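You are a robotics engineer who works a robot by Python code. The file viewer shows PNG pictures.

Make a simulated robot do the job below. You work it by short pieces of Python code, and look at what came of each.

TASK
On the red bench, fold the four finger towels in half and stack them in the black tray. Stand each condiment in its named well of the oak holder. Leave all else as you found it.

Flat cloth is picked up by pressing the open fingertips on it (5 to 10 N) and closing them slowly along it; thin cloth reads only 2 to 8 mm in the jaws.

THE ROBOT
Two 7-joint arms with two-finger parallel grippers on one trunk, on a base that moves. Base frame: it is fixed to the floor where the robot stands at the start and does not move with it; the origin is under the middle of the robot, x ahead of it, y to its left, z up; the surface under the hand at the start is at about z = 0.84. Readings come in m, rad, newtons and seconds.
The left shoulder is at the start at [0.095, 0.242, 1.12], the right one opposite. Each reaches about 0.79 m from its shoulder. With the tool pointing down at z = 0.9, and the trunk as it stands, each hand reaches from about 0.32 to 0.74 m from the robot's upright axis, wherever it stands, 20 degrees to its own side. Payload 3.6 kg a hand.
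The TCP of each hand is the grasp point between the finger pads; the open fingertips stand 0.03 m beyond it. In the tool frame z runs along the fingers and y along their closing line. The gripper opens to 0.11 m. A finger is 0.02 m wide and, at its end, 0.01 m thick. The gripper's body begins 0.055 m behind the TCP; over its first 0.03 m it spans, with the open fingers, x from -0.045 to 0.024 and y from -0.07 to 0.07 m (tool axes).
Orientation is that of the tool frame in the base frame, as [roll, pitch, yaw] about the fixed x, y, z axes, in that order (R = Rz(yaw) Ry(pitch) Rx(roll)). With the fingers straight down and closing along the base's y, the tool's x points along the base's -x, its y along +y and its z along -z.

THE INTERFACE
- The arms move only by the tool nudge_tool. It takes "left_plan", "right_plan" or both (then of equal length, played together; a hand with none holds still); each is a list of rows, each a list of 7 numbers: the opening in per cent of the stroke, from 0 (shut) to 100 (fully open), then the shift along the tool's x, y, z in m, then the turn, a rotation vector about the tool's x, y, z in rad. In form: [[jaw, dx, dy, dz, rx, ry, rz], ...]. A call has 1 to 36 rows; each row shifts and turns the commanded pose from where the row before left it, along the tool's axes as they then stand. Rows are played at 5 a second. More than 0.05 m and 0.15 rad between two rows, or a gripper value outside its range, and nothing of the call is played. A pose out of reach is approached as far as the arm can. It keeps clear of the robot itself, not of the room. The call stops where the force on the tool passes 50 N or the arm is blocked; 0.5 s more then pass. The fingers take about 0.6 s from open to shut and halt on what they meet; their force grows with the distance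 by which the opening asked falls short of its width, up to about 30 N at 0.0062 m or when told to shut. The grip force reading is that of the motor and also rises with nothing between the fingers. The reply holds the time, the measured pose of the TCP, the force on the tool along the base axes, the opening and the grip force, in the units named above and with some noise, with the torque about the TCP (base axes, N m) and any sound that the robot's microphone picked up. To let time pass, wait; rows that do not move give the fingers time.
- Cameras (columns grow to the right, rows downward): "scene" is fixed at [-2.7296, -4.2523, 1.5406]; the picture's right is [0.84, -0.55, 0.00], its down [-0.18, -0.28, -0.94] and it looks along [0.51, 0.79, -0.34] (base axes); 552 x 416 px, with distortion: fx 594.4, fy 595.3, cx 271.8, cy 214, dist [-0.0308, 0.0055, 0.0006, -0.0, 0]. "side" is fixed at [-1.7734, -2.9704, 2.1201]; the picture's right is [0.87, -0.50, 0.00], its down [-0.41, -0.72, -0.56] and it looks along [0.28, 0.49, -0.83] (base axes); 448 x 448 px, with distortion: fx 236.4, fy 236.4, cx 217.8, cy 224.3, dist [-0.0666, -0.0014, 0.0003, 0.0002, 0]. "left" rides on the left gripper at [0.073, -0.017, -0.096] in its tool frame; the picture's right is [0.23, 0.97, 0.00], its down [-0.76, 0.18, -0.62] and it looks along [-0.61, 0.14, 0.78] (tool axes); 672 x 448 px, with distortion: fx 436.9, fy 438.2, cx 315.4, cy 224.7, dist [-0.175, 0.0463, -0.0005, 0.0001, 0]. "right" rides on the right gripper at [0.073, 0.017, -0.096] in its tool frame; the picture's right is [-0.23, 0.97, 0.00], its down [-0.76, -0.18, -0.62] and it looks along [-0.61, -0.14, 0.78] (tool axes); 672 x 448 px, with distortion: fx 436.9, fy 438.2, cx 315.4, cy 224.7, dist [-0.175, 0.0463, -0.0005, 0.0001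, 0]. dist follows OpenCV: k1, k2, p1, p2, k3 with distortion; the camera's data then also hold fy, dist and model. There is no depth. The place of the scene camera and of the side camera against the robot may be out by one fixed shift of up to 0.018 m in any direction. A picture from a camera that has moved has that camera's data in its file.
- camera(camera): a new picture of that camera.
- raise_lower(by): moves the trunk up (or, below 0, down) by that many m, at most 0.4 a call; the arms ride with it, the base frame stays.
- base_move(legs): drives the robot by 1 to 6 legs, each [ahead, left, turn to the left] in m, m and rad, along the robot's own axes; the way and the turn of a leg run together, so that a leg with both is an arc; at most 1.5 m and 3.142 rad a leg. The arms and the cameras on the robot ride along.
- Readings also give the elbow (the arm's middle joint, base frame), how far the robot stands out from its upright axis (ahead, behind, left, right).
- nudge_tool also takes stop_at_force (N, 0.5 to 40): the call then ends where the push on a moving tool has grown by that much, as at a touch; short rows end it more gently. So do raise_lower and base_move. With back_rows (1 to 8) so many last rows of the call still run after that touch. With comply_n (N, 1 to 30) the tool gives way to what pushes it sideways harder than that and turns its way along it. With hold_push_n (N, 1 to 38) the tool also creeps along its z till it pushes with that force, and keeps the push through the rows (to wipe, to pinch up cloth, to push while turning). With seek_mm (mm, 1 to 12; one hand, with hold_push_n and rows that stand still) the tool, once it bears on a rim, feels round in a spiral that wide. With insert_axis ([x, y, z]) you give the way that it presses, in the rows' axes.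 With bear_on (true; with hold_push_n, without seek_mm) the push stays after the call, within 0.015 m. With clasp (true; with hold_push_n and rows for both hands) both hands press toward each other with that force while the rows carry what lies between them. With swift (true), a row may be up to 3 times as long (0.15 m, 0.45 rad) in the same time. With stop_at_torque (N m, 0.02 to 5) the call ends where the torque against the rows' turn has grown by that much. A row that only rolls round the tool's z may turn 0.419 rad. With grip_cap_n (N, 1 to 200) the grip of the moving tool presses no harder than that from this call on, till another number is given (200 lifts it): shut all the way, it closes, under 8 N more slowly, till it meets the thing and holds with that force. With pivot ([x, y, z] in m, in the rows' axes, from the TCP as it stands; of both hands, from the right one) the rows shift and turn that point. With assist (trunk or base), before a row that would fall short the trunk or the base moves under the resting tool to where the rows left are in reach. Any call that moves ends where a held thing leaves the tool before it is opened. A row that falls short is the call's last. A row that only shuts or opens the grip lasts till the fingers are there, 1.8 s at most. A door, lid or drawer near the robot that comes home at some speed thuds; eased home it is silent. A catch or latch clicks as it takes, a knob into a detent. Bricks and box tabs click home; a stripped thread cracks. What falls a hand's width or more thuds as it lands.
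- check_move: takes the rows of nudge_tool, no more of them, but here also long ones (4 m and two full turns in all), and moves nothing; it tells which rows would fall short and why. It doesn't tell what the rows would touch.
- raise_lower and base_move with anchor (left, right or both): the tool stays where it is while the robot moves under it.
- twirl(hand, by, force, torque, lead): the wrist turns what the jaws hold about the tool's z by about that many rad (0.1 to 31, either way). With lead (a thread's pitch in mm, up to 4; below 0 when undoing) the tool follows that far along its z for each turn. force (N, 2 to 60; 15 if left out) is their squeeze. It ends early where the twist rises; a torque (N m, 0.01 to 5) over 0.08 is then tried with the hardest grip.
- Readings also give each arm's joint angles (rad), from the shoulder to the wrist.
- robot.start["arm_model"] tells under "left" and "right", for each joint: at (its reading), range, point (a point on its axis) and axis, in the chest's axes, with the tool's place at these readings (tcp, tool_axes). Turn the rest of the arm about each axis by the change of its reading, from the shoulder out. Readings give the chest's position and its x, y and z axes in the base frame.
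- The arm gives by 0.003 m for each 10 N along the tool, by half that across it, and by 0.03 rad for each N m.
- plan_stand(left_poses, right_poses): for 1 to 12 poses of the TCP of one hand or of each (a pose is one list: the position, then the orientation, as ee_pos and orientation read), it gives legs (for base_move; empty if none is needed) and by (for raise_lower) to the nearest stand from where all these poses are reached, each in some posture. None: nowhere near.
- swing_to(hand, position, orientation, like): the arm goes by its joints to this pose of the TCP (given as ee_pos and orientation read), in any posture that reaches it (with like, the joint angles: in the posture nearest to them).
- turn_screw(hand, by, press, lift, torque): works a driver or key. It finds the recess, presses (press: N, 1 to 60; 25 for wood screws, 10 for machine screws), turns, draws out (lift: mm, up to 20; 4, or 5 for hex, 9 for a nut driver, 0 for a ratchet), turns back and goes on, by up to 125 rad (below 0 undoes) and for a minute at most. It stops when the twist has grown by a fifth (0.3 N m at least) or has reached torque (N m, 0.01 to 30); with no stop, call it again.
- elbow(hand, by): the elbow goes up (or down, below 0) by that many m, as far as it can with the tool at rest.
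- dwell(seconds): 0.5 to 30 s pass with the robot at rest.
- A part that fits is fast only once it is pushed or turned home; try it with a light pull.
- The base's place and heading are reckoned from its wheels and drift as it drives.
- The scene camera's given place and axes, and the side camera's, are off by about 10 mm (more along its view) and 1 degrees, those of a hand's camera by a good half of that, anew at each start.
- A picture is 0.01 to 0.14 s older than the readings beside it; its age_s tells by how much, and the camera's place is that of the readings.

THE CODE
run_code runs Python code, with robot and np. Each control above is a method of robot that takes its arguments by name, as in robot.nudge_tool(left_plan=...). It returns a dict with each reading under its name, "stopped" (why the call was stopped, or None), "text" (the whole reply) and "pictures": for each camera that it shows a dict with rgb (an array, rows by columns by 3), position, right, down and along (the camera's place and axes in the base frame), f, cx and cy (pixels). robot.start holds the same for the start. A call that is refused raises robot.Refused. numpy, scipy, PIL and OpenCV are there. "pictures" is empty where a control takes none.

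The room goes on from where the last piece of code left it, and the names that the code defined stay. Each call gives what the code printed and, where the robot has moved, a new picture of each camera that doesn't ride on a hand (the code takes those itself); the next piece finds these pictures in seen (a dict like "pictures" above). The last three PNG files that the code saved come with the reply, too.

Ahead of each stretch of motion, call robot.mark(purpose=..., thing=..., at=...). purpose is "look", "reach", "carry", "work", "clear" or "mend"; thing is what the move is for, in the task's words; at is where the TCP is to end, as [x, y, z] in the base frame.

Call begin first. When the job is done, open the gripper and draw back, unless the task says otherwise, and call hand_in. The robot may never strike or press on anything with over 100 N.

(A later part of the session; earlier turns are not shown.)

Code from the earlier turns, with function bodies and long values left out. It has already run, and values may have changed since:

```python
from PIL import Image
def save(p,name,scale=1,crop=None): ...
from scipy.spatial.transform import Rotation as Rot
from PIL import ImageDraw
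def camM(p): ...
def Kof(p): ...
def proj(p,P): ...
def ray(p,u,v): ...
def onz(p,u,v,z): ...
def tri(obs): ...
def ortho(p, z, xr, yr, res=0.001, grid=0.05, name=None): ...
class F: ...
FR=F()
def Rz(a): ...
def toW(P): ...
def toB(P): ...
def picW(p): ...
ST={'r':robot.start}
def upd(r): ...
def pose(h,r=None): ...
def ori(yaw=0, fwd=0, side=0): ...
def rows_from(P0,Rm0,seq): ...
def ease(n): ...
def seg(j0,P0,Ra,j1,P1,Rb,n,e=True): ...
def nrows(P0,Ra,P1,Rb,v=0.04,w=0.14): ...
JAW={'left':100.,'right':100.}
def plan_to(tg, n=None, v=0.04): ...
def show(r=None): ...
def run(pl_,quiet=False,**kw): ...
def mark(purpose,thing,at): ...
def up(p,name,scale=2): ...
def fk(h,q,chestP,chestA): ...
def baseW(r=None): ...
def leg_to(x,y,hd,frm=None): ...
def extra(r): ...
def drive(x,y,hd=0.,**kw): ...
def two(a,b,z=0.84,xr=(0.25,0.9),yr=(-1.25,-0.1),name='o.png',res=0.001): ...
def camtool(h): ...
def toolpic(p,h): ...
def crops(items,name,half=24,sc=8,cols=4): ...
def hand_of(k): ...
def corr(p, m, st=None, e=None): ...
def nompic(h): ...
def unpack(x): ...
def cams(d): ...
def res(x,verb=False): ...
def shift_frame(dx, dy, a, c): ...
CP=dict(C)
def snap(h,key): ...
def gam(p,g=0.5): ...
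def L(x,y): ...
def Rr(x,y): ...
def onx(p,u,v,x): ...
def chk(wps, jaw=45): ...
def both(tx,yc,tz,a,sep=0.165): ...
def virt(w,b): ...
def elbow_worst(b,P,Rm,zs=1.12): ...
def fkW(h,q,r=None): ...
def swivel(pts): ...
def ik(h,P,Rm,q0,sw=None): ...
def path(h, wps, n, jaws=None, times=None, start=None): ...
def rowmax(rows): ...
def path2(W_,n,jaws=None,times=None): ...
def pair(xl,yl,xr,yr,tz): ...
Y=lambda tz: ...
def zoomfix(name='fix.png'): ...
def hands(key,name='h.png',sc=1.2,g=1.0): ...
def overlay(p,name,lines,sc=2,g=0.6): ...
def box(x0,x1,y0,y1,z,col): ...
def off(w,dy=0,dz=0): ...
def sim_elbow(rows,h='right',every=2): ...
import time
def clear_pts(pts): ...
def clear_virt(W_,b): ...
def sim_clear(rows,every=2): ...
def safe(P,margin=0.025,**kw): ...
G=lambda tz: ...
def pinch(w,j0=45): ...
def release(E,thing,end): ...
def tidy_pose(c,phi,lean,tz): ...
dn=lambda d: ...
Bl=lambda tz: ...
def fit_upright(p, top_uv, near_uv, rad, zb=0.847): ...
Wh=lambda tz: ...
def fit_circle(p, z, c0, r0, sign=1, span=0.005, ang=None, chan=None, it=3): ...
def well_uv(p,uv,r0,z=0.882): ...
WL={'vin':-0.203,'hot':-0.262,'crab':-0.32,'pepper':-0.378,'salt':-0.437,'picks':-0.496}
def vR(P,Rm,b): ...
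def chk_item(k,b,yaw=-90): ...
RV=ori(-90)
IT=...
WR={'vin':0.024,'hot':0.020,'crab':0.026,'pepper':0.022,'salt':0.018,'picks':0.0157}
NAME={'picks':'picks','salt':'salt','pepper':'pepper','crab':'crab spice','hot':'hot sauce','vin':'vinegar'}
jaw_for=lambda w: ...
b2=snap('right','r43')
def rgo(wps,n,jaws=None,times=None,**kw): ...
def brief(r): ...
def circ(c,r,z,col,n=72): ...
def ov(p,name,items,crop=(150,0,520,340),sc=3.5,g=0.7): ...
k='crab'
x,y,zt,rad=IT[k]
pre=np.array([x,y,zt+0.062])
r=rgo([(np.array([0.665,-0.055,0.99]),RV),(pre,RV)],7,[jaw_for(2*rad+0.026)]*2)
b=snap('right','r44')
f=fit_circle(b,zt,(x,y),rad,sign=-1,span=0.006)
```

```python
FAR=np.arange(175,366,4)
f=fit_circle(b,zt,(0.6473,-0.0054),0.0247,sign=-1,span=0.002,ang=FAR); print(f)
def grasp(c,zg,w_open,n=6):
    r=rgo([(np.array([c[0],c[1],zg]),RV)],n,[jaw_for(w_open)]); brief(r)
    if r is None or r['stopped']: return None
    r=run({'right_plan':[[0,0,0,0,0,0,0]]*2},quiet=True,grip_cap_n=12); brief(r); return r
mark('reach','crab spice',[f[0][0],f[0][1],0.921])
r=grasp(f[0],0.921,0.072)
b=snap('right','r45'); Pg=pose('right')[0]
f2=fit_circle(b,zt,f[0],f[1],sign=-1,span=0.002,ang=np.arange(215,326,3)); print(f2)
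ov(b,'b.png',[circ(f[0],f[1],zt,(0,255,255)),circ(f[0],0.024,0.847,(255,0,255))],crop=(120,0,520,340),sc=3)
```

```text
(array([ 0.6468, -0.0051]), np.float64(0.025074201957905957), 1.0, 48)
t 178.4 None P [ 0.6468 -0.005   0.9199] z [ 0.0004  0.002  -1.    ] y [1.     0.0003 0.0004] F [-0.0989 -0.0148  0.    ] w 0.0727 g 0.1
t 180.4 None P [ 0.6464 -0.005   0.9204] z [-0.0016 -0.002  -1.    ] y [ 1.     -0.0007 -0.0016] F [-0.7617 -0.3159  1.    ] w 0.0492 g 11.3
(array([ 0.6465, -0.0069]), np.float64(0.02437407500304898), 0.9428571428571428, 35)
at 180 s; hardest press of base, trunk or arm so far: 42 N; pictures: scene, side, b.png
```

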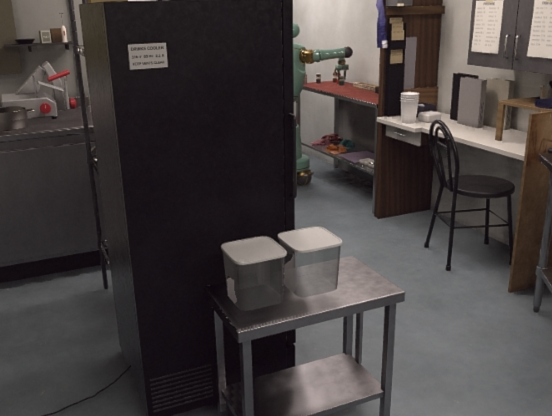

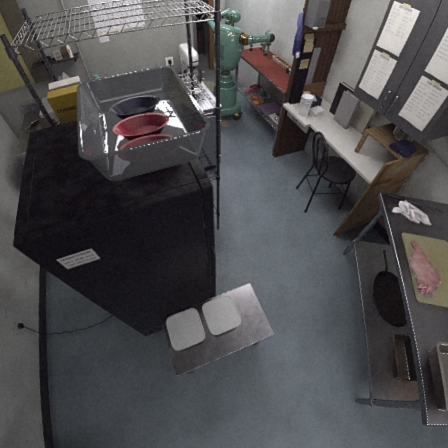

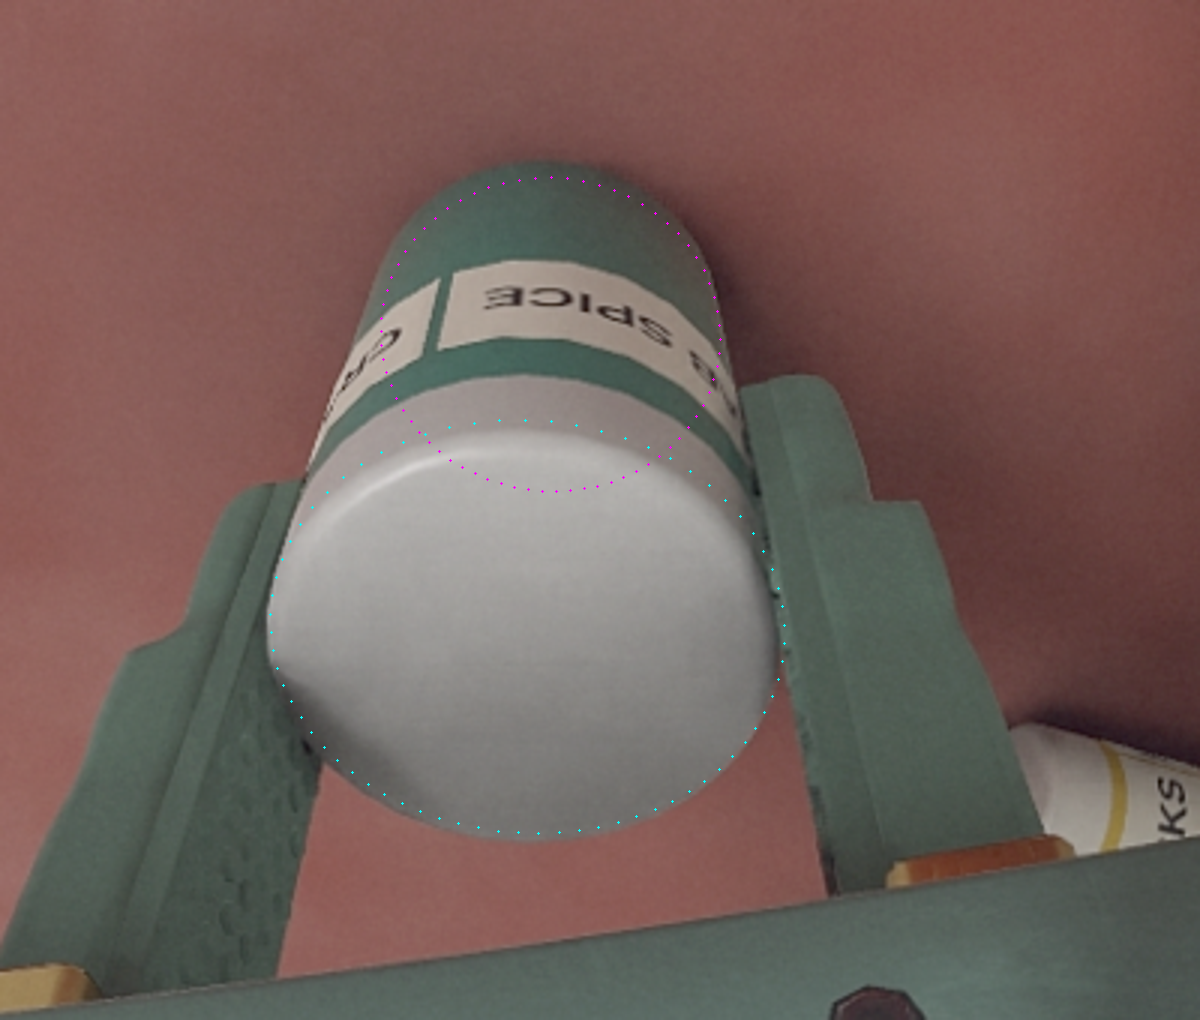

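```python
import inspect
print(pose('right')); print(IT); print(WR); print(WL); print(NAME); print(JAW)
p=snap('right','r46'); save(p,'a.png',1.5)
```

```text
(array([ 0.6464, -0.005 ,  0.9204]), array([[ 0.0007,  1.    , -0.0016],
       [ 1.    , -0.0007, -0.002 ],
       [-0.002 , -0.0016, -1.    ]]))
{'picks': (0.686, -0.095, 0.918, 0.014), 'salt': (0.4215, 0.248, 0.926, 0.0165), 'pepper': (0.544, 0.228, 0.928, 0.0205), 'crab': (0.647, -0.007, 0.918, 0.0245), 'hot': (0.69, 0.115, 0.956, 0.0185), 'vin': (0.703, 0.206, 0.964, 0.0225)}
{'vin': 0.024, 'hot': 0.02, 'crab': 0.026, 'pepper': 0.022, 'salt': 0.018, 'picks': 0.0157}
{'vin': -0.203, 'hot': -0.262, 'crab': -0.32, 'pepper': -0.378, 'salt': -0.437, 'picks': -0.496}
{'picks': 'picks', 'salt': 'salt', 'pepper': 'pepper', 'crab': 'crab spice', 'hot': 'hot sauce', 'vin': 'vinegar'}
{'left': 19.0, 'right': 0}
at 180 s; hardest press of base, trunk or arm so far: 42 N; pictures: a.png
```

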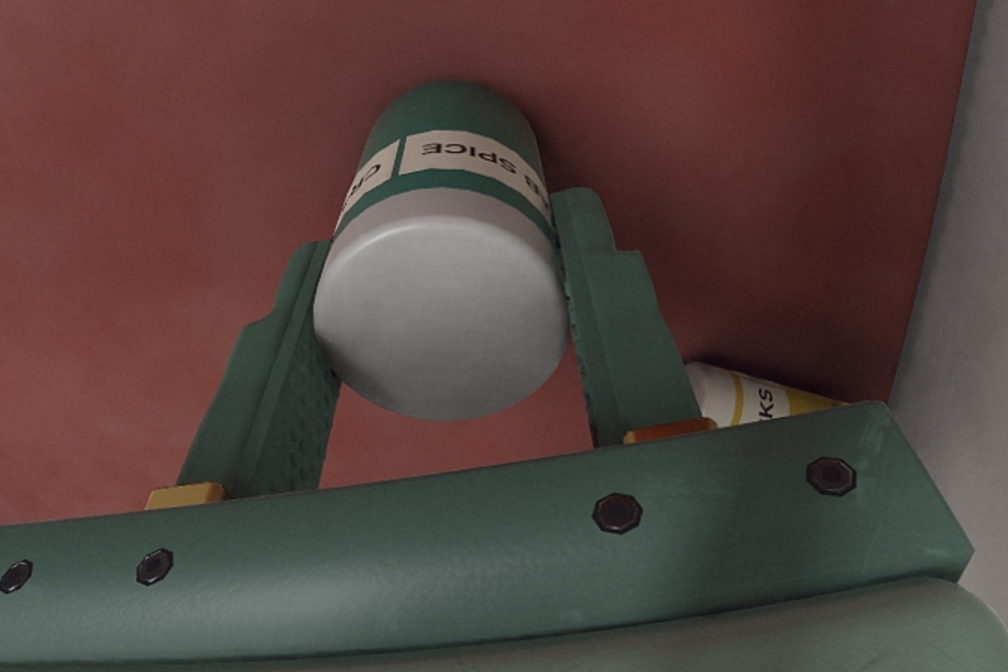

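```python
mark('carry','crab spice',[0.717,-0.321,0.925])
r=rgo([(np.array([0.647,-0.012,0.958]),RV),(np.array([0.655,-0.12,0.978]),RV),(np.array([0.675,-0.305,0.975]),RV)],16,times=np.array([0,0.25,0.55,1.0])); brief(r)
p=snap('right','r47'); save(gam(p,0.8),'a.png',1.5)
ortho(p,0.875,(0.64,0.79),(-0.52,-0.24),res=0.0003,grid=0.02,name='b.png')
```

```text
t 184.3 None P [ 0.6739 -0.3056  0.9733] z [-0.0016  0.003  -1.    ] y [ 1.     -0.0007 -0.0016] F [-0.0989 -0.0148 -1.1   ] w 0.0492 g 11.4
at 184 s; hardest press of base, trunk or arm so far: 42 N; pictures: scene, side, a.png, b.png
```

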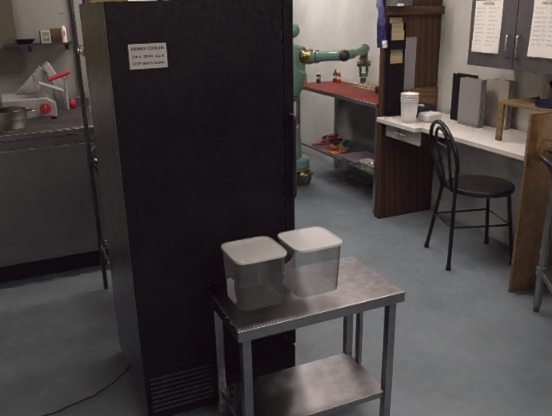

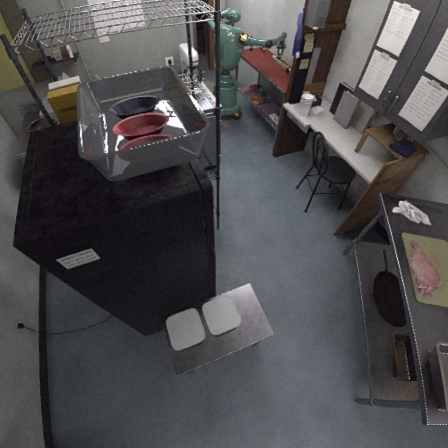

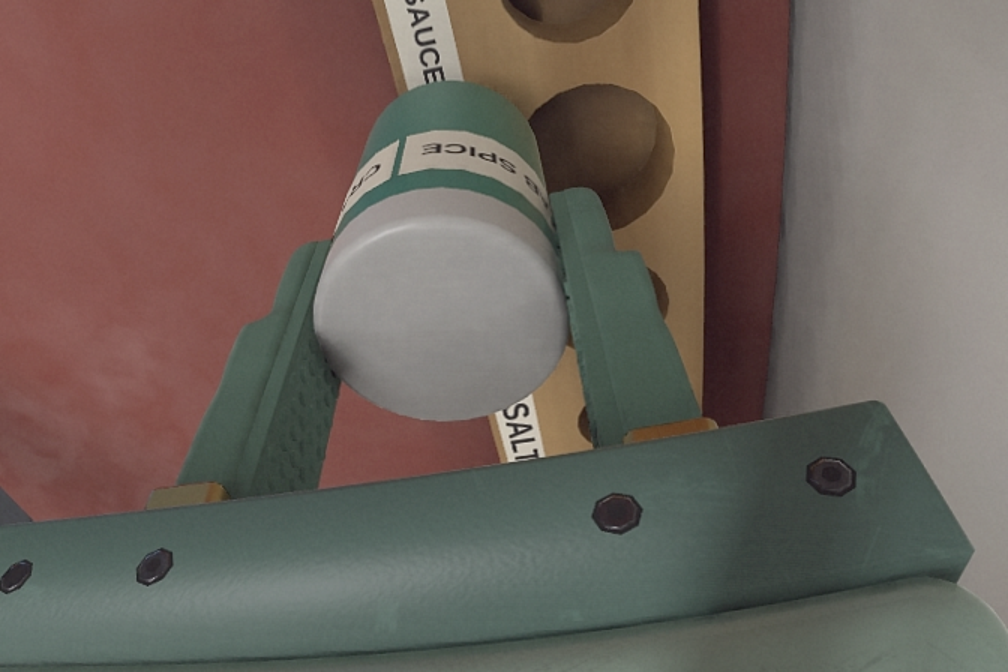

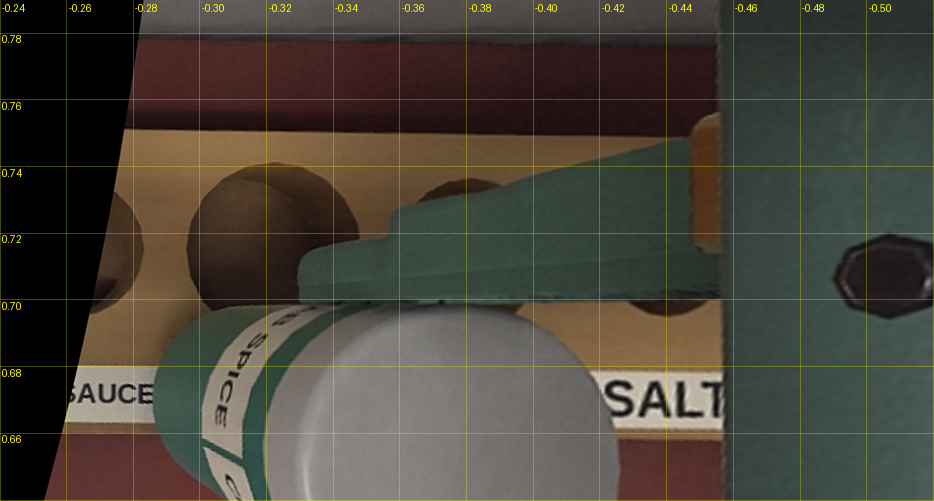

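```python
p=CP['r47']; P,R=pose('right')
f=fit_circle(p,0.875,(0.7155,-0.322),0.026,1,0.004,ang=np.arange(-76,125,3)); print('crab',f)
fh=fit_circle(p,0.875,(0.7165,-0.263),0.0205,1,0.004,ang=np.arange(-165,-35,3)); print('hot',fh)
zb=P[2]-(0.9204-0.847)
for zz in (zb,):
    fb=fit_circle(p,zz,P[:2],0.025,1,0.004,ang=np.arange(30,150,3),chan=[1,0,0]); print('base',fb, fb[0]-P[:2] if fb else None)
zt=P[2]-0.0024
fl=fit_circle(p,zt-0.002,P[:2],0.0248,-1,0.003,ang=np.arange(-150,-30,3),chan=[0,0,1]); print('lid',fl,fl[0]-P[:2])
ov(p,'a.png',[circ(f[0],f[1],0.875,'yellow'),circ(P,0.0248,zb,'cyan'),circ(P,0.0248,zt-0.002,'magenta'),circ(fh[0],fh[1],0.875,'yellow')],crop=(180,0,500,300),sc=3.5)
```

```text
crab (array([ 0.7152, -0.322 ]), np.float64(0.026016984870350066), 1.0, 67)
hot (array([ 0.7158, -0.2624]), np.float64(0.020421970496449067), 1.0, 41)
base (array([ 0.6743, -0.3029]), np.float64(0.02403147668560432), 0.9, 40) [0.0004 0.0027]
lid (array([ 0.6726, -0.3089]), np.float64(0.02471274803012025), 0.8918918918918919, 37) [-0.0013 -0.0033]
at 184 s; hardest press of base, trunk or arm so far: 42 N; pictures: a.png
```

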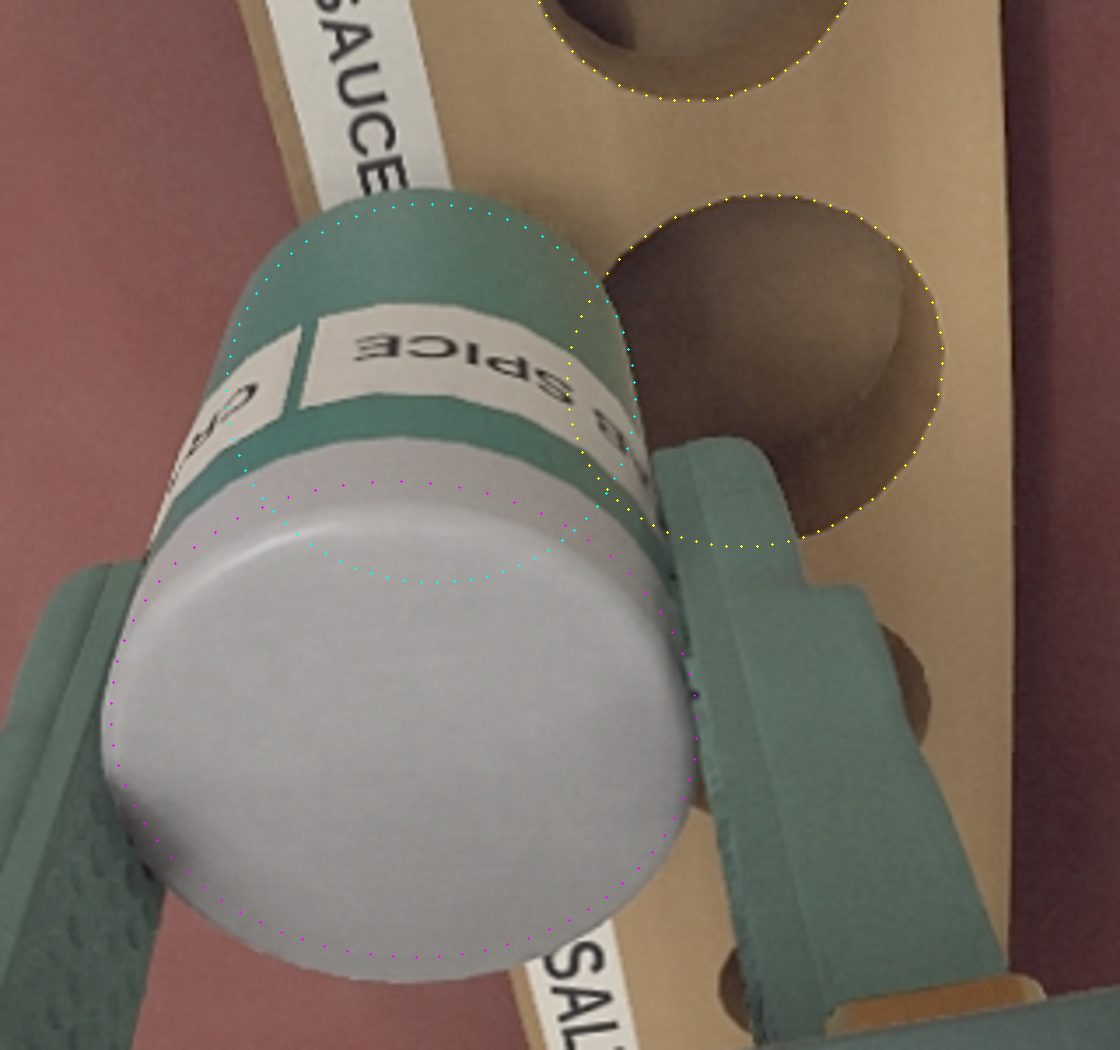

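```python
r=rgo([(np.array([0.7150,-0.3240,0.957]),RV)],6); brief(r)
p=snap('right','r48'); P,R=pose('right'); zb=P[2]-(0.9204-0.847)
f=fit_circle(p,0.875,(0.7152,-0.322),0.026,1,0.002,ang=np.arange(35,145,3)); print('crab',f)
fb=fit_circle(p,zb,P[:2]+[0.0004,0.0027],0.024,1,0.0015,ang=np.arange(30,150,3),chan=[1,0,0]); print('base',fb)
ov(p,'a.png',[circ((0.7152,-0.322),0.026,0.875,'yellow'),circ(P[:2]+[0.0004,0.0027],0.024,zb,'cyan')],crop=(200,0,420,160),sc=5)
```

```text
t 185.8 None P [ 0.7157 -0.3242  0.9579] z [ 0.0036  0.     -1.    ] y [1.     0.0003 0.0036] F [-0.1978 -0.0295 -1.5   ] w 0.0492 g 11.9
crab (array([ 0.7154, -0.3227]), np.float64(0.026467292979053484), 1.0, 37)
base (array([ 0.7156, -0.3226]), np.float64(0.02602843098221674), 0.9714285714285714, 35)
at 186 s; hardest press of base, trunk or arm so far: 42 N; pictures: scene, side, a.png
```

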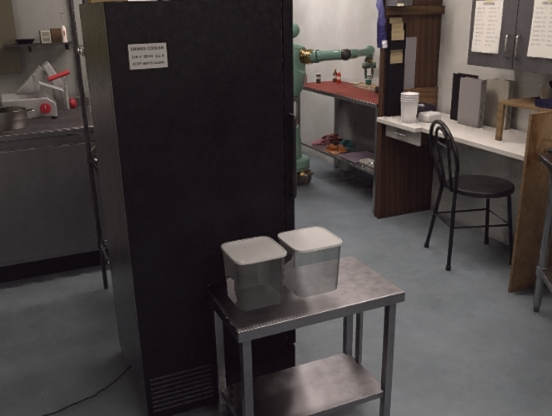

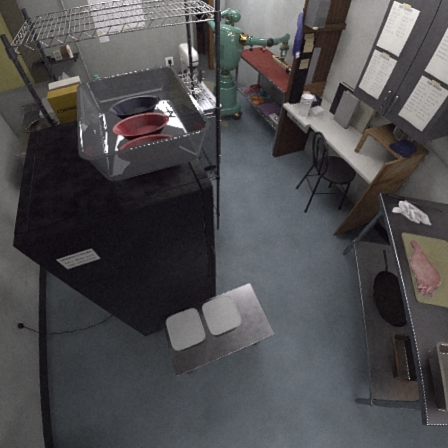

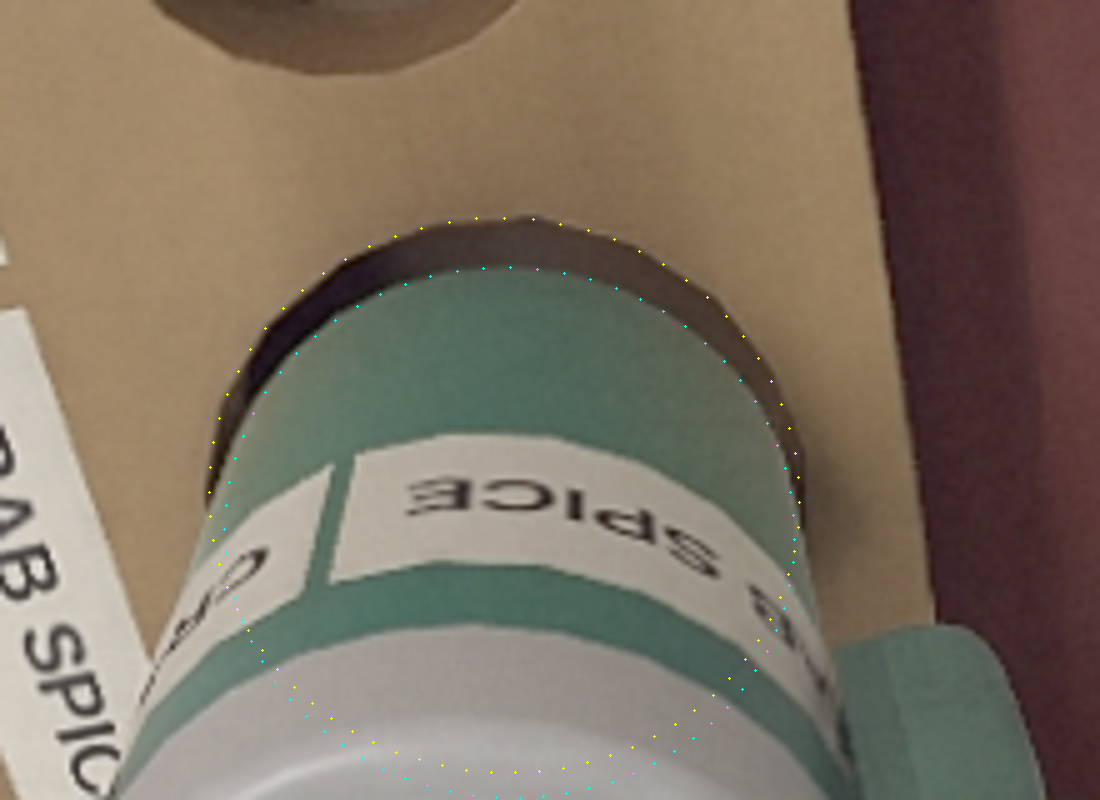

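```python
r=rgo([(np.array([0.7147,-0.3245,0.950]),RV),(np.array([0.7146,-0.3245,0.919]),RV)],9,stop_at_force=5); brief(r)
print([l for l in r['text'].split('\n') if 'stop' in l or 'sound' in l or 'heard' in l])
p=snap('right','r49'); save(gam(p,0.8),'a.png',1.5)
```

```text
t 188.1 stopped in row 9 (right hand): the force on the tool changed by as much as was asked; the commanded pose now lies on the row's line, as far along as the tool got P [ 0.7146 -0.3242  0.9279] z [ 0.0036  0.002  -1.    ] y [ 1.     -0.0017  0.0036] F [-0.0841 -0.1137 -1.1   ] w 0.0492 g 11.5
  >> ["stopped in row 9 (right hand): the force on the tool changed by as much as was asked; the commanded pose now lies on the row's line, as far along as the tool got"]
['stops so far: 1', "stopped in row 9 (right hand): the force on the tool changed by as much as was asked; the commanded pose now lies on the row's line, as far along as the tool got"]
at 188 s; hardest press of base, trunk or arm so far: 42 N; pictures: scene, side, a.png
```

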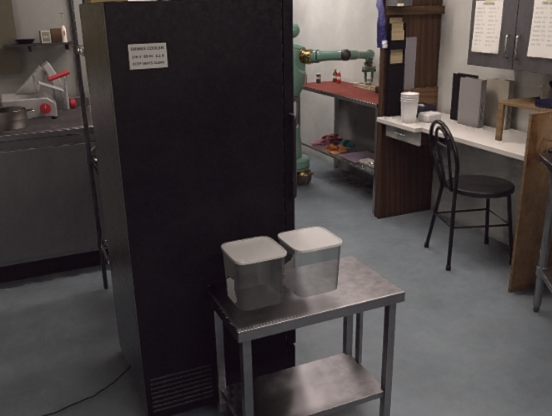

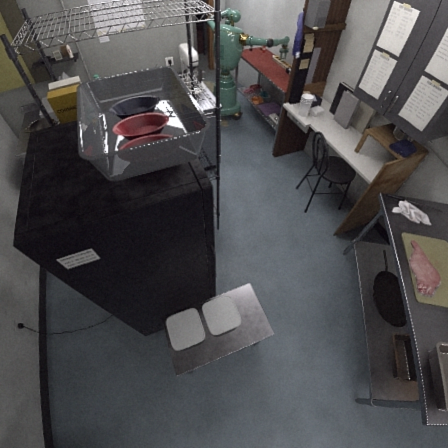

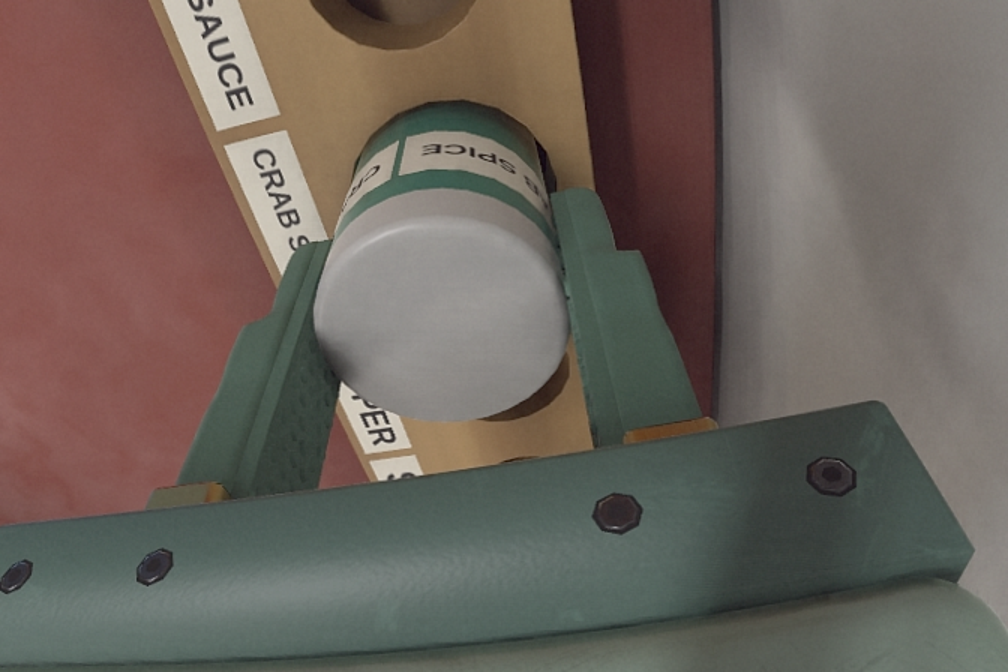

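```python
am=robot.start['arm_model']['right']
q0=np.array(ST['r']['right_joint angles']); print(q0.round(2), ST['r']["right joints allow a turn about the tool's z of"])
rng=np.array(am['range'])
a=np.array([0.864,-0.504,0]); a/=np.linalg.norm(a); Z=np.array([0,0,1.])
def Rgrasp(a,al):
    al=np.radians(al); z=np.sin(al)*a-np.cos(al)*Z; x=-np.cos(al)*a-np.sin(al)*Z; return np.c_[x,np.cross(z,x),z]
def Rplace(hd,al):
    # fingers head along hd (deg), lean 90-al from the vertical, camera above
    d=np.array([np.cos(np.radians(hd)),np.sin(np.radians(hd)),0]); be=np.radians(90-al)
    z=np.sin(be)*d-np.cos(be)*Z; x=np.cos(be)*d+np.sin(be)*Z; return np.c_[x,np.cross(z,x),z]
al=40; Rg=Rgrasp(a,al); Pg=np.array([0.706,-0.101,0.879])+0.005*a
print(Rg.round(3)); print(Rg.T@a, Rplace(0,al).T@(-Z))
def follow(q,seq,n=15,sw=0.):
    pts,P,Rm=fkW('right',q); out=[]
    for (Pn,Rn) in seq:
        rv=Rot.from_matrix(Rm.T@Rn).as_rotvec()
        for t in np.linspace(0,1,n)[1:]:
            q,c=ik('right',P+t*(Pn-P),Rm@Rot.from_rotvec(t*rv).as_matrix(),q,sw)
        P,Rm=Pn,Rn; pts=fkW('right',q)[0]
        print('  q',q.round(2),'cost',round(c,3),'margin',np.minimum(q-rng[:,0],rng[:,1]-q).min().round(2),'elbow',np.round(pts[3],2),'wrist',np.round(pts[5],2))
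    return q
print(swivel(fkW('right',q0)[0]))
qg=follow(q0,[(Pg-0.05*Rg[:,2],Rg),(Pg,Rg)])
for hd in (0,-30,-60,-90,30):
    Rp=Rplace(hd,al); rv=Rot.from_matrix(Rg.T@Rp).as_rotvec(); print('hd',hd,np.degrees(rv).round(0))
    for sg in (1,-1):
        Rm_=Rg@Rot.from_rotvec([0,0,sg*np.pi/2]).as_matrix()
        follow(qg,[(np.array([0.68,-0.25,1.02]),Rm_),(np.array([0.70,-0.498,0.95]),Rp)])
```

```text
[ 2.12  1.36 -1.98  1.38 -2.06  1.81 -1.75] [4.712, -1.222]
[[-0.662  0.504  0.555]
 [ 0.386  0.864 -0.324]
 [-0.643  0.    -0.766]]
[-0.766  -0.      0.6428] [-0.766   0.      0.6428]
6.019932763454423
  q [ 1.64  0.96 -1.57  2.04 -3.14  2.22 -1.99] cost 0.0 margin -0.27 elbow [ 0.52 -0.31  1.09] wrist [ 0.58 -0.03  1.06]
  q [ 1.53  0.97 -1.54  1.92 -3.12  2.04 -1.95] cost 0.0 margin -0.26 elbow [ 0.51 -0.31  1.07] wrist [ 0.6  -0.04  1.02]
hd 0 [-14.  30. 155.]
  q [ 2.5   1.45 -2.16  2.15 -2.79  1.99 -0.69] cost 0.0 margin 0.07 elbow [ 0.41 -0.42  1.14] wrist [ 0.57 -0.19  1.17]
  q [ 5.11  1.18 -4.94  1.59 -1.84  0.74 -0.18] cost 0.0 margin -2.38 elbow [ 0.27 -0.47  1.09] wrist [ 0.55 -0.5   1.07]
  q [ 2.5   1.45 -2.15  2.15 -2.79  1.99 -3.83] cost 0.0 margin -0.83 elbow [ 0.41 -0.42  1.14] wrist [ 0.57 -0.19  1.17]
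  q [ 5.11  1.18 -4.94  1.59 -1.84  0.74 -6.46] cost 0.0 margin -3.46 elbow [ 0.27 -0.47  1.09] wrist [ 0.55 -0.5   1.07]
hd -30 [-16.   0. 179.]
  q [ 2.5   1.45 -2.16  2.15 -2.79  1.99 -0.69] cost 0.0 margin 0.07 elbow [ 0.41 -0.42  1.14] wrist [ 0.57 -0.19  1.17]
  q [ 5.14  1.24 -4.99  1.76 -2.68  1.11  0.74] cost 0.0 margin -2.43 elbow [ 0.29 -0.47  1.09] wrist [ 0.57 -0.43  1.07]
  q [ 2.5   1.45 -2.15  2.15 -2.79  1.99 -3.83] cost 0.0 margin -0.83 elbow [ 0.41 -0.42  1.14] wrist [ 0.57 -0.19  1.17]
  q [ 5.14  1.24 -4.99  1.76 -2.68  1.11 -5.54] cost 0.0 margin -2.54 elbow [ 0.29 -0.47  1.09] wrist [ 0.57 -0.43  1.07]
hd -60 [  14.   29. -156.]
  q [ 2.5   1.45 -2.16  2.15 -2.79  1.99 -0.69] cost 0.0 margin 0.07 elbow [ 0.41 -0.42  1.14] wrist [ 0.57 -0.19  1.17]
  q [ 5.47  1.44 -5.32  1.69 -3.04  1.71  1.01] cost 0.0 margin -2.75 elbow [ 0.35 -0.45  1.09] wrist [ 0.63 -0.37  1.07]
  q [ 2.5   1.45 -2.15  2.15 -2.79  1.99 -3.83] cost 0.0 margin -0.83 elbow [ 0.41 -0.42  1.14] wrist [ 0.57 -0.19  1.17]
  q [ 5.47  1.44 -5.32  1.69 -3.04  1.71 -5.28] cost 0.0 margin -2.75 elbow [ 0.35 -0.45  1.09] wrist [ 0.63 -0.37  1.07]
hd -90 [  11.   52. -128.]
  q [ 2.5   1.45 -2.16  2.15 -2.79  1.99 -0.69] cost 0.0 margin 0.07 elbow [ 0.41 -0.42  1.14] wrist [ 0.57 -0.19  1.17]
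  q [ 1.3   1.42 -1.14  1.39 -3.25  2.22  1.05] cost 0.0 margin -0.39 elbow [ 0.42 -0.42  1.09] wrist [ 0.7  -0.35  1.07]
  q [ 2.5   1.45 -2.15  2.15 -2.79  1.99 -3.83] cost 0.0 margin -0.83 elbow [ 0.41 -0.42  1.14] wrist [ 0.57 -0.19  1.17]
  q [ 1.3   1.42 -1.14  1.39 -3.25  2.22 -5.24] cost 0.0 margin -2.23 elbow [ 0.42 -0.42  1.09] wrist [ 0.7  -0.35  1.07]
hd 30 [-11.  53. 128.]
  q [ 2.5   1.45 -2.16  2.15 -2.79  1.99 -0.69] cost 0.0 margin 0.07 elbow [ 0.41 -0.42  1.14] wrist [ 0.57 -0.19  1.17]
  q [ 5.19  1.3  -5.01  1.18 -1.19  1.12 -1.37] cost 0.0 margin -2.44 elbow [ 0.3  -0.47  1.09] wrist [ 0.57 -0.57  1.07]
  q [ 2.5   1.45 -2.15  2.15 -2.79  1.99 -3.83] cost 0.0 margin -0.83 elbow [ 0.41 -0.42  1.14] wrist [ 0.57 -0.19  1.17]
  q [ 5.19  1.3  -5.01  1.18 -1.19  1.12 -7.65] cost 0.0 margin -4.65 elbow [ 0.3  -0.47  1.09] wrist [ 0.57 -0.57  1.07]
at 188 s; hardest press of base, trunk or arm so far: 42 N; pictures: none, as the robot has not moved
```

```python
P0,Ra=pose('right')
def seq_for(hd,al):
    Rg=Rgrasp(a,al); Rp=Rplace(hd,al); d=np.array([np.cos(np.radians(hd)),np.sin(np.radians(hd)),0])
    well=np.array([0.7125,-0.500,0]); Pin=well-0.018*d+[0,0,0.854+0.065]
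    rv=Rot.from_matrix(Rg.T@Rp).as_rotvec()
    if rv[2]<0: 
        th=np.linalg.norm(rv); rv=rv/th*(th-2*np.pi)
    S=[(50,P0+[0,0,0.06],Ra),(40,Pg-0.06*Rg[:,2],Rg),(40,Pg,Rg),(0,Pg+[0,0,0.05],Rg)]
    A=Pg+[0,0,0.05]; B=Pin+[0,0,0.04]
    for t in np.linspace(0,1,9)[1:]:
        S.append((0,A+(B-A)*t+[-0.03*np.sin(np.pi*t),0,0.07*np.sin(np.pi*t)],Rg@Rot.from_rotvec(rv*t).as_matrix()))
    S+=[(0,Pin,Rp),(40,Pin-0.05*Rp[:,2],Rp)]
    return rows_from(P0,Ra,S)
for al_ in (40,30):
  for hd in (30,0,-30,-60,-90):
    print(al_,hd,robot.check_move(right_plan=seq_for(hd,al_))['text'][:420])
```

```text
40 30 every row is in reach
40 0 every row is in reach
40 -30 every row is in reach
40 -60 right hand would fall short: row 7, 8, 9, 10, 11, 12, 13, 14 (row 7: joint 3, 5 at its end (1 is at the shoulder); short by 0.047 m and 0.401 rad; another posture of the arm reaches the last pose; with assist the robot looks for a place from which the rows are in reach)
40 -90 right hand would fall short: row 6, 7, 8, 9, 10, 11, 12, 13, 14 (row 6: joint 3, 5 at its end (1 is at the shoulder); short by 0.038 m and 0.332 rad; another posture of the arm reaches the last pose; with assist the robot looks for a place from which the rows are in reach)
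30 30 every row is in reach
30 0 every row is in reach
30 -30 right hand would fall short: row 12, 13, 14 (row 12: joint 5 at its end (1 is at the shoulder); short by 0.044 m and 0.314 rad; another posture of the arm reaches the last pose; with assist the robot looks for a place from which the rows are in reach)
30 -60 right hand would fall short: row 7, 8, 9, 10, 11, 12, 13, 14 (row 7: joint 3, 5 at its end (1 is at the shoulder); short by 0.024 m and 0.192 rad; another posture of the arm reaches the last pose; with assist the robot looks for a place from which the rows are in reach)
30 -90 right hand would fall short: row 6, 7, 8, 9, 10, 11, 12, 13, 14 (row 6: joint 3, 5 at its end (1 is at the shoulder); short by 0.015 m and 0.122 rad; another posture of the arm reaches the last pose; with assist the robot looks for a place from which the rows are in reach)
at 188 s; hardest press of base, trunk or arm so far: 42 N; pictures: scene, side
```

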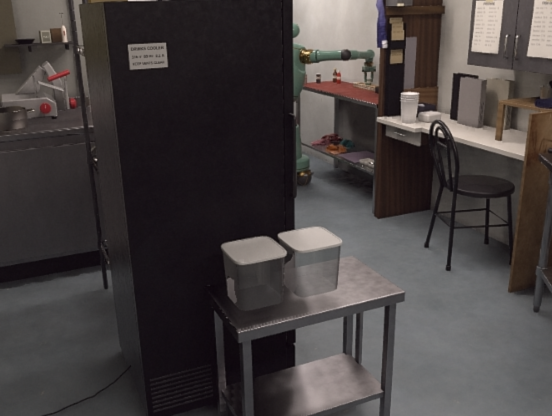

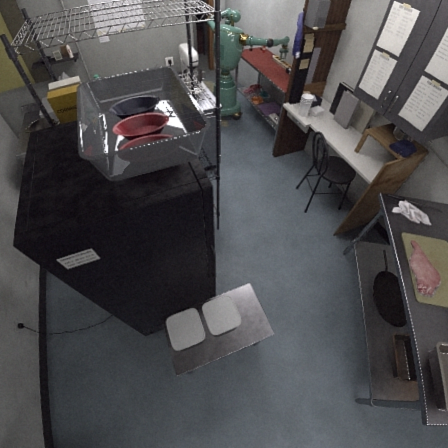

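```python
P0,Ra=pose('right')
Ppre=Pg-0.055*Rg[:,2]
rvg=Rot.from_matrix(Rg@RV.T).as_rotvec(); Rt=lambda t:Rot.from_rotvec(rvg*t).as_matrix()@RV
mark('clear','crab spice',P0+[0,0,0.055])
r=run({'right_plan':[[jaw_for(0.066),0,0,0,0,0,0]]},quiet=True); brief(r)
mark('mend','picks',Pg)
r=rgo([(P0+[0,0,0.055],RV),(np.array([0.70,-0.24,1.0]),Rt(0.35)),(np.array([0.678,-0.11,0.965]),Rt(0.88)),(Ppre,Rg)],22,jaws=[jaw_for(0.066),jaw_for(0.058),jaw_for(0.048),jaw_for(0.046)],times=np.array([0,0.22,0.5,0.83,1.0])); brief(r)
p=snap('right','r50'); save(gam(p,0.8),'a.png',1.5)
ortho(p,0.861,(0.67,0.80),(-0.18,-0.06),res=0.0002,grid=0.02,name='b.png')
print(ST['r']['right_joint angles'],toW(ST['r']['right_elbow']))
```

```text
t 188.9 None P [ 0.7142 -0.3241  0.9279] z [ 0.0036 -0.     -1.    ] y [ 1.     -0.0017  0.0036] F [-0.0989 -0.0148 -0.2   ] w 0.0662 g 0.1
t 193.7 None P [ 0.6793 -0.0853  0.9211] z [ 0.5548 -0.3228 -0.7668] y [0.5042 0.8636 0.0012] F [-0.1934 -0.7366  0.2   ] w 0.0451 g 0.1
[2.107, 0.878, -2.131, 2.054, -2.751, 1.883, -1.604] [ 0.5219 -0.2905  1.1701]
at 194 s; hardest press of base, trunk or arm so far: 42 N; pictures: scene, side, a.png, b.png
```

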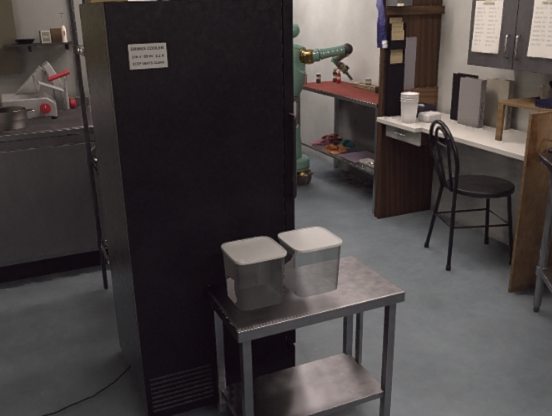

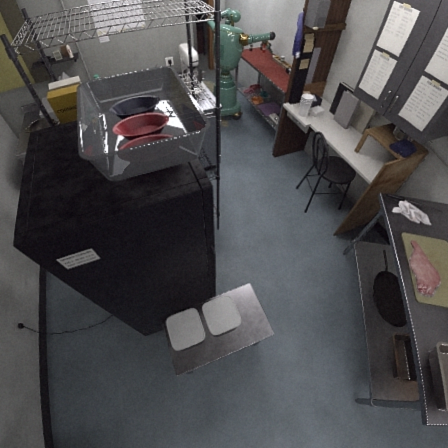

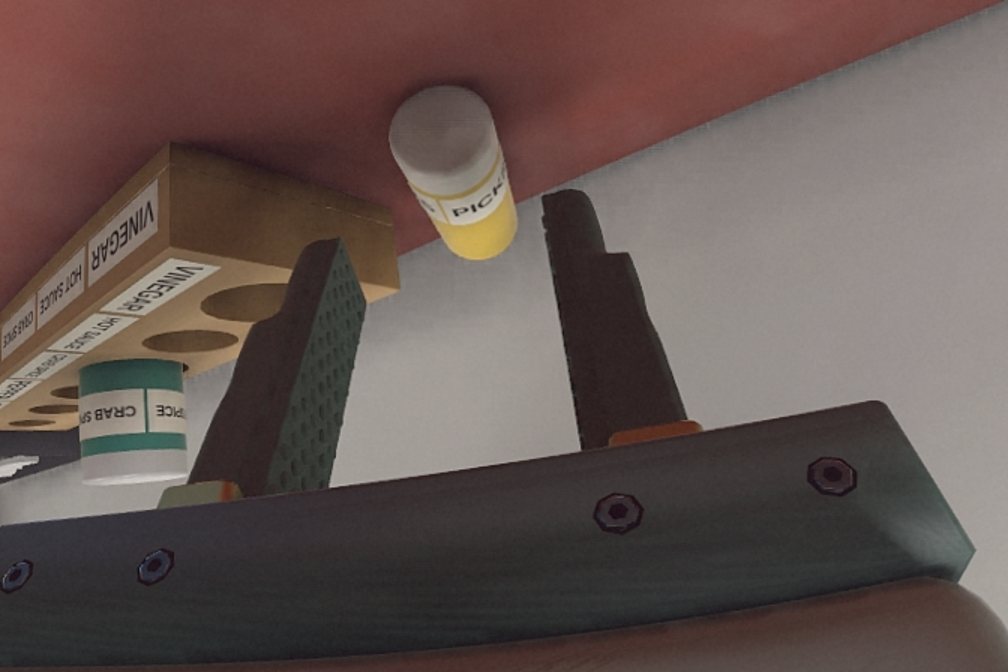

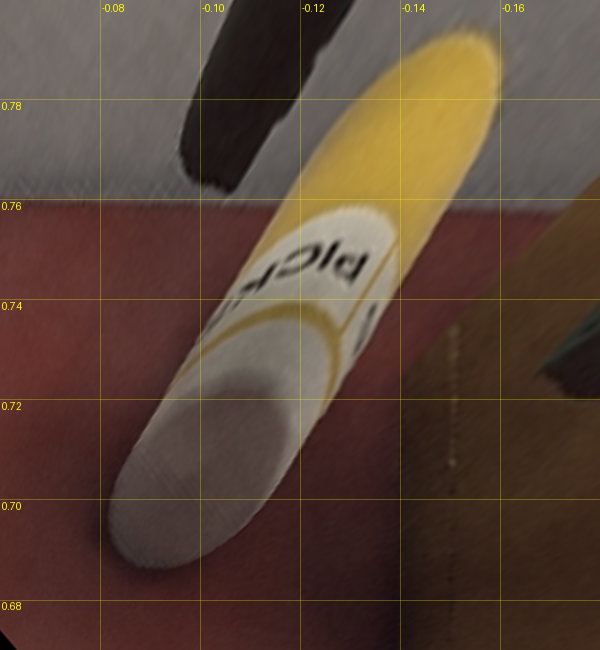

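```python
def ring(c,ax,r,n=72):
    ax=np.asarray(ax,float)/np.linalg.norm(ax); u=np.cross(ax,[0.3,0.1,1.]); u/=np.linalg.norm(u); v=np.cross(ax,u); t=np.linspace(0,2*np.pi,n)
    return np.asarray(c)+r*(np.outer(np.cos(t),u)+np.outer(np.sin(t),v))
C0=np.array([0.706,-0.101,0.861])
p=CP['r50']
ov(p,'a.png',[(ring(C0,a,0.014),'cyan'),(ring(C0+0.07*a,a,0.014),'magenta'),(ring(C0+0.014*a,a,0.014),'lime')],crop=(220,30,400,200),sc=6)
print([k for k in CP][-14:])
```

```text
['r38', 'l39', 'r39', 'r40', 'r41', 'r42', 'r43', 'r44', 'r45', 'r46', 'r47', 'r48', 'r49', 'r50']
at 194 s; hardest press of base, trunk or arm so far: 42 N; pictures: a.png
```

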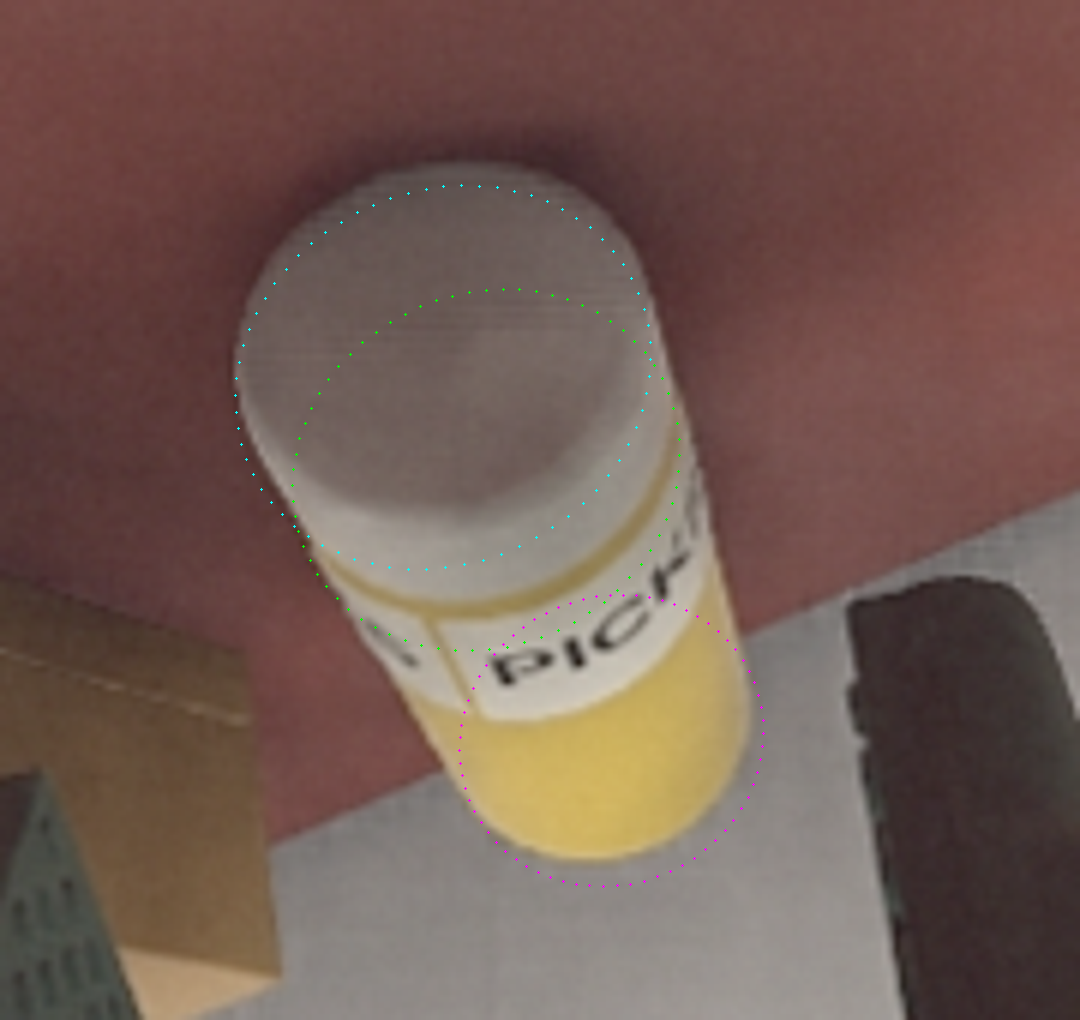

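```python
Pg2=Pg+[0,0,-0.001]
r=rgo([(Pg2,Rg)],8,jaws=[jaw_for(0.042)],stop_at_force=4); brief(r)
if r is not None and not r['stopped']:
    p=snap('right','r51')
    r=run({'right_plan':[[0,0,0,0,0,0,0]]*2},quiet=True,grip_cap_n=10); brief(r)
p=snap('right','r52'); save(gam(p,0.8),'a.png',1.5)
ov(p,'b.png',[(ring(C0+[0,0,-0.002],a,0.014),'cyan'),(ring(C0+[0,0,-0.002]+0.07*a,a,0.014),'magenta')],crop=(200,50,440,270),sc=4.5)
```

```text
t 196.5 None P [ 0.7116 -0.1037  0.8783] z [ 0.5535 -0.3206 -0.7687] y [0.5025 0.8646 0.0012] F [ 0.0738 -0.4945  0.    ] w 0.042 g 0.1
t 198.2 None P [ 0.7111 -0.1037  0.8786] z [ 0.5543 -0.3207 -0.7681] y [0.5013 0.8653 0.0005] F [0.3661 0.2568 1.4   ] w 0.0283 g 8.4
at 198 s; hardest press of base, trunk or arm so far: 42 N; pictures: scene, side, a.png, b.png
```

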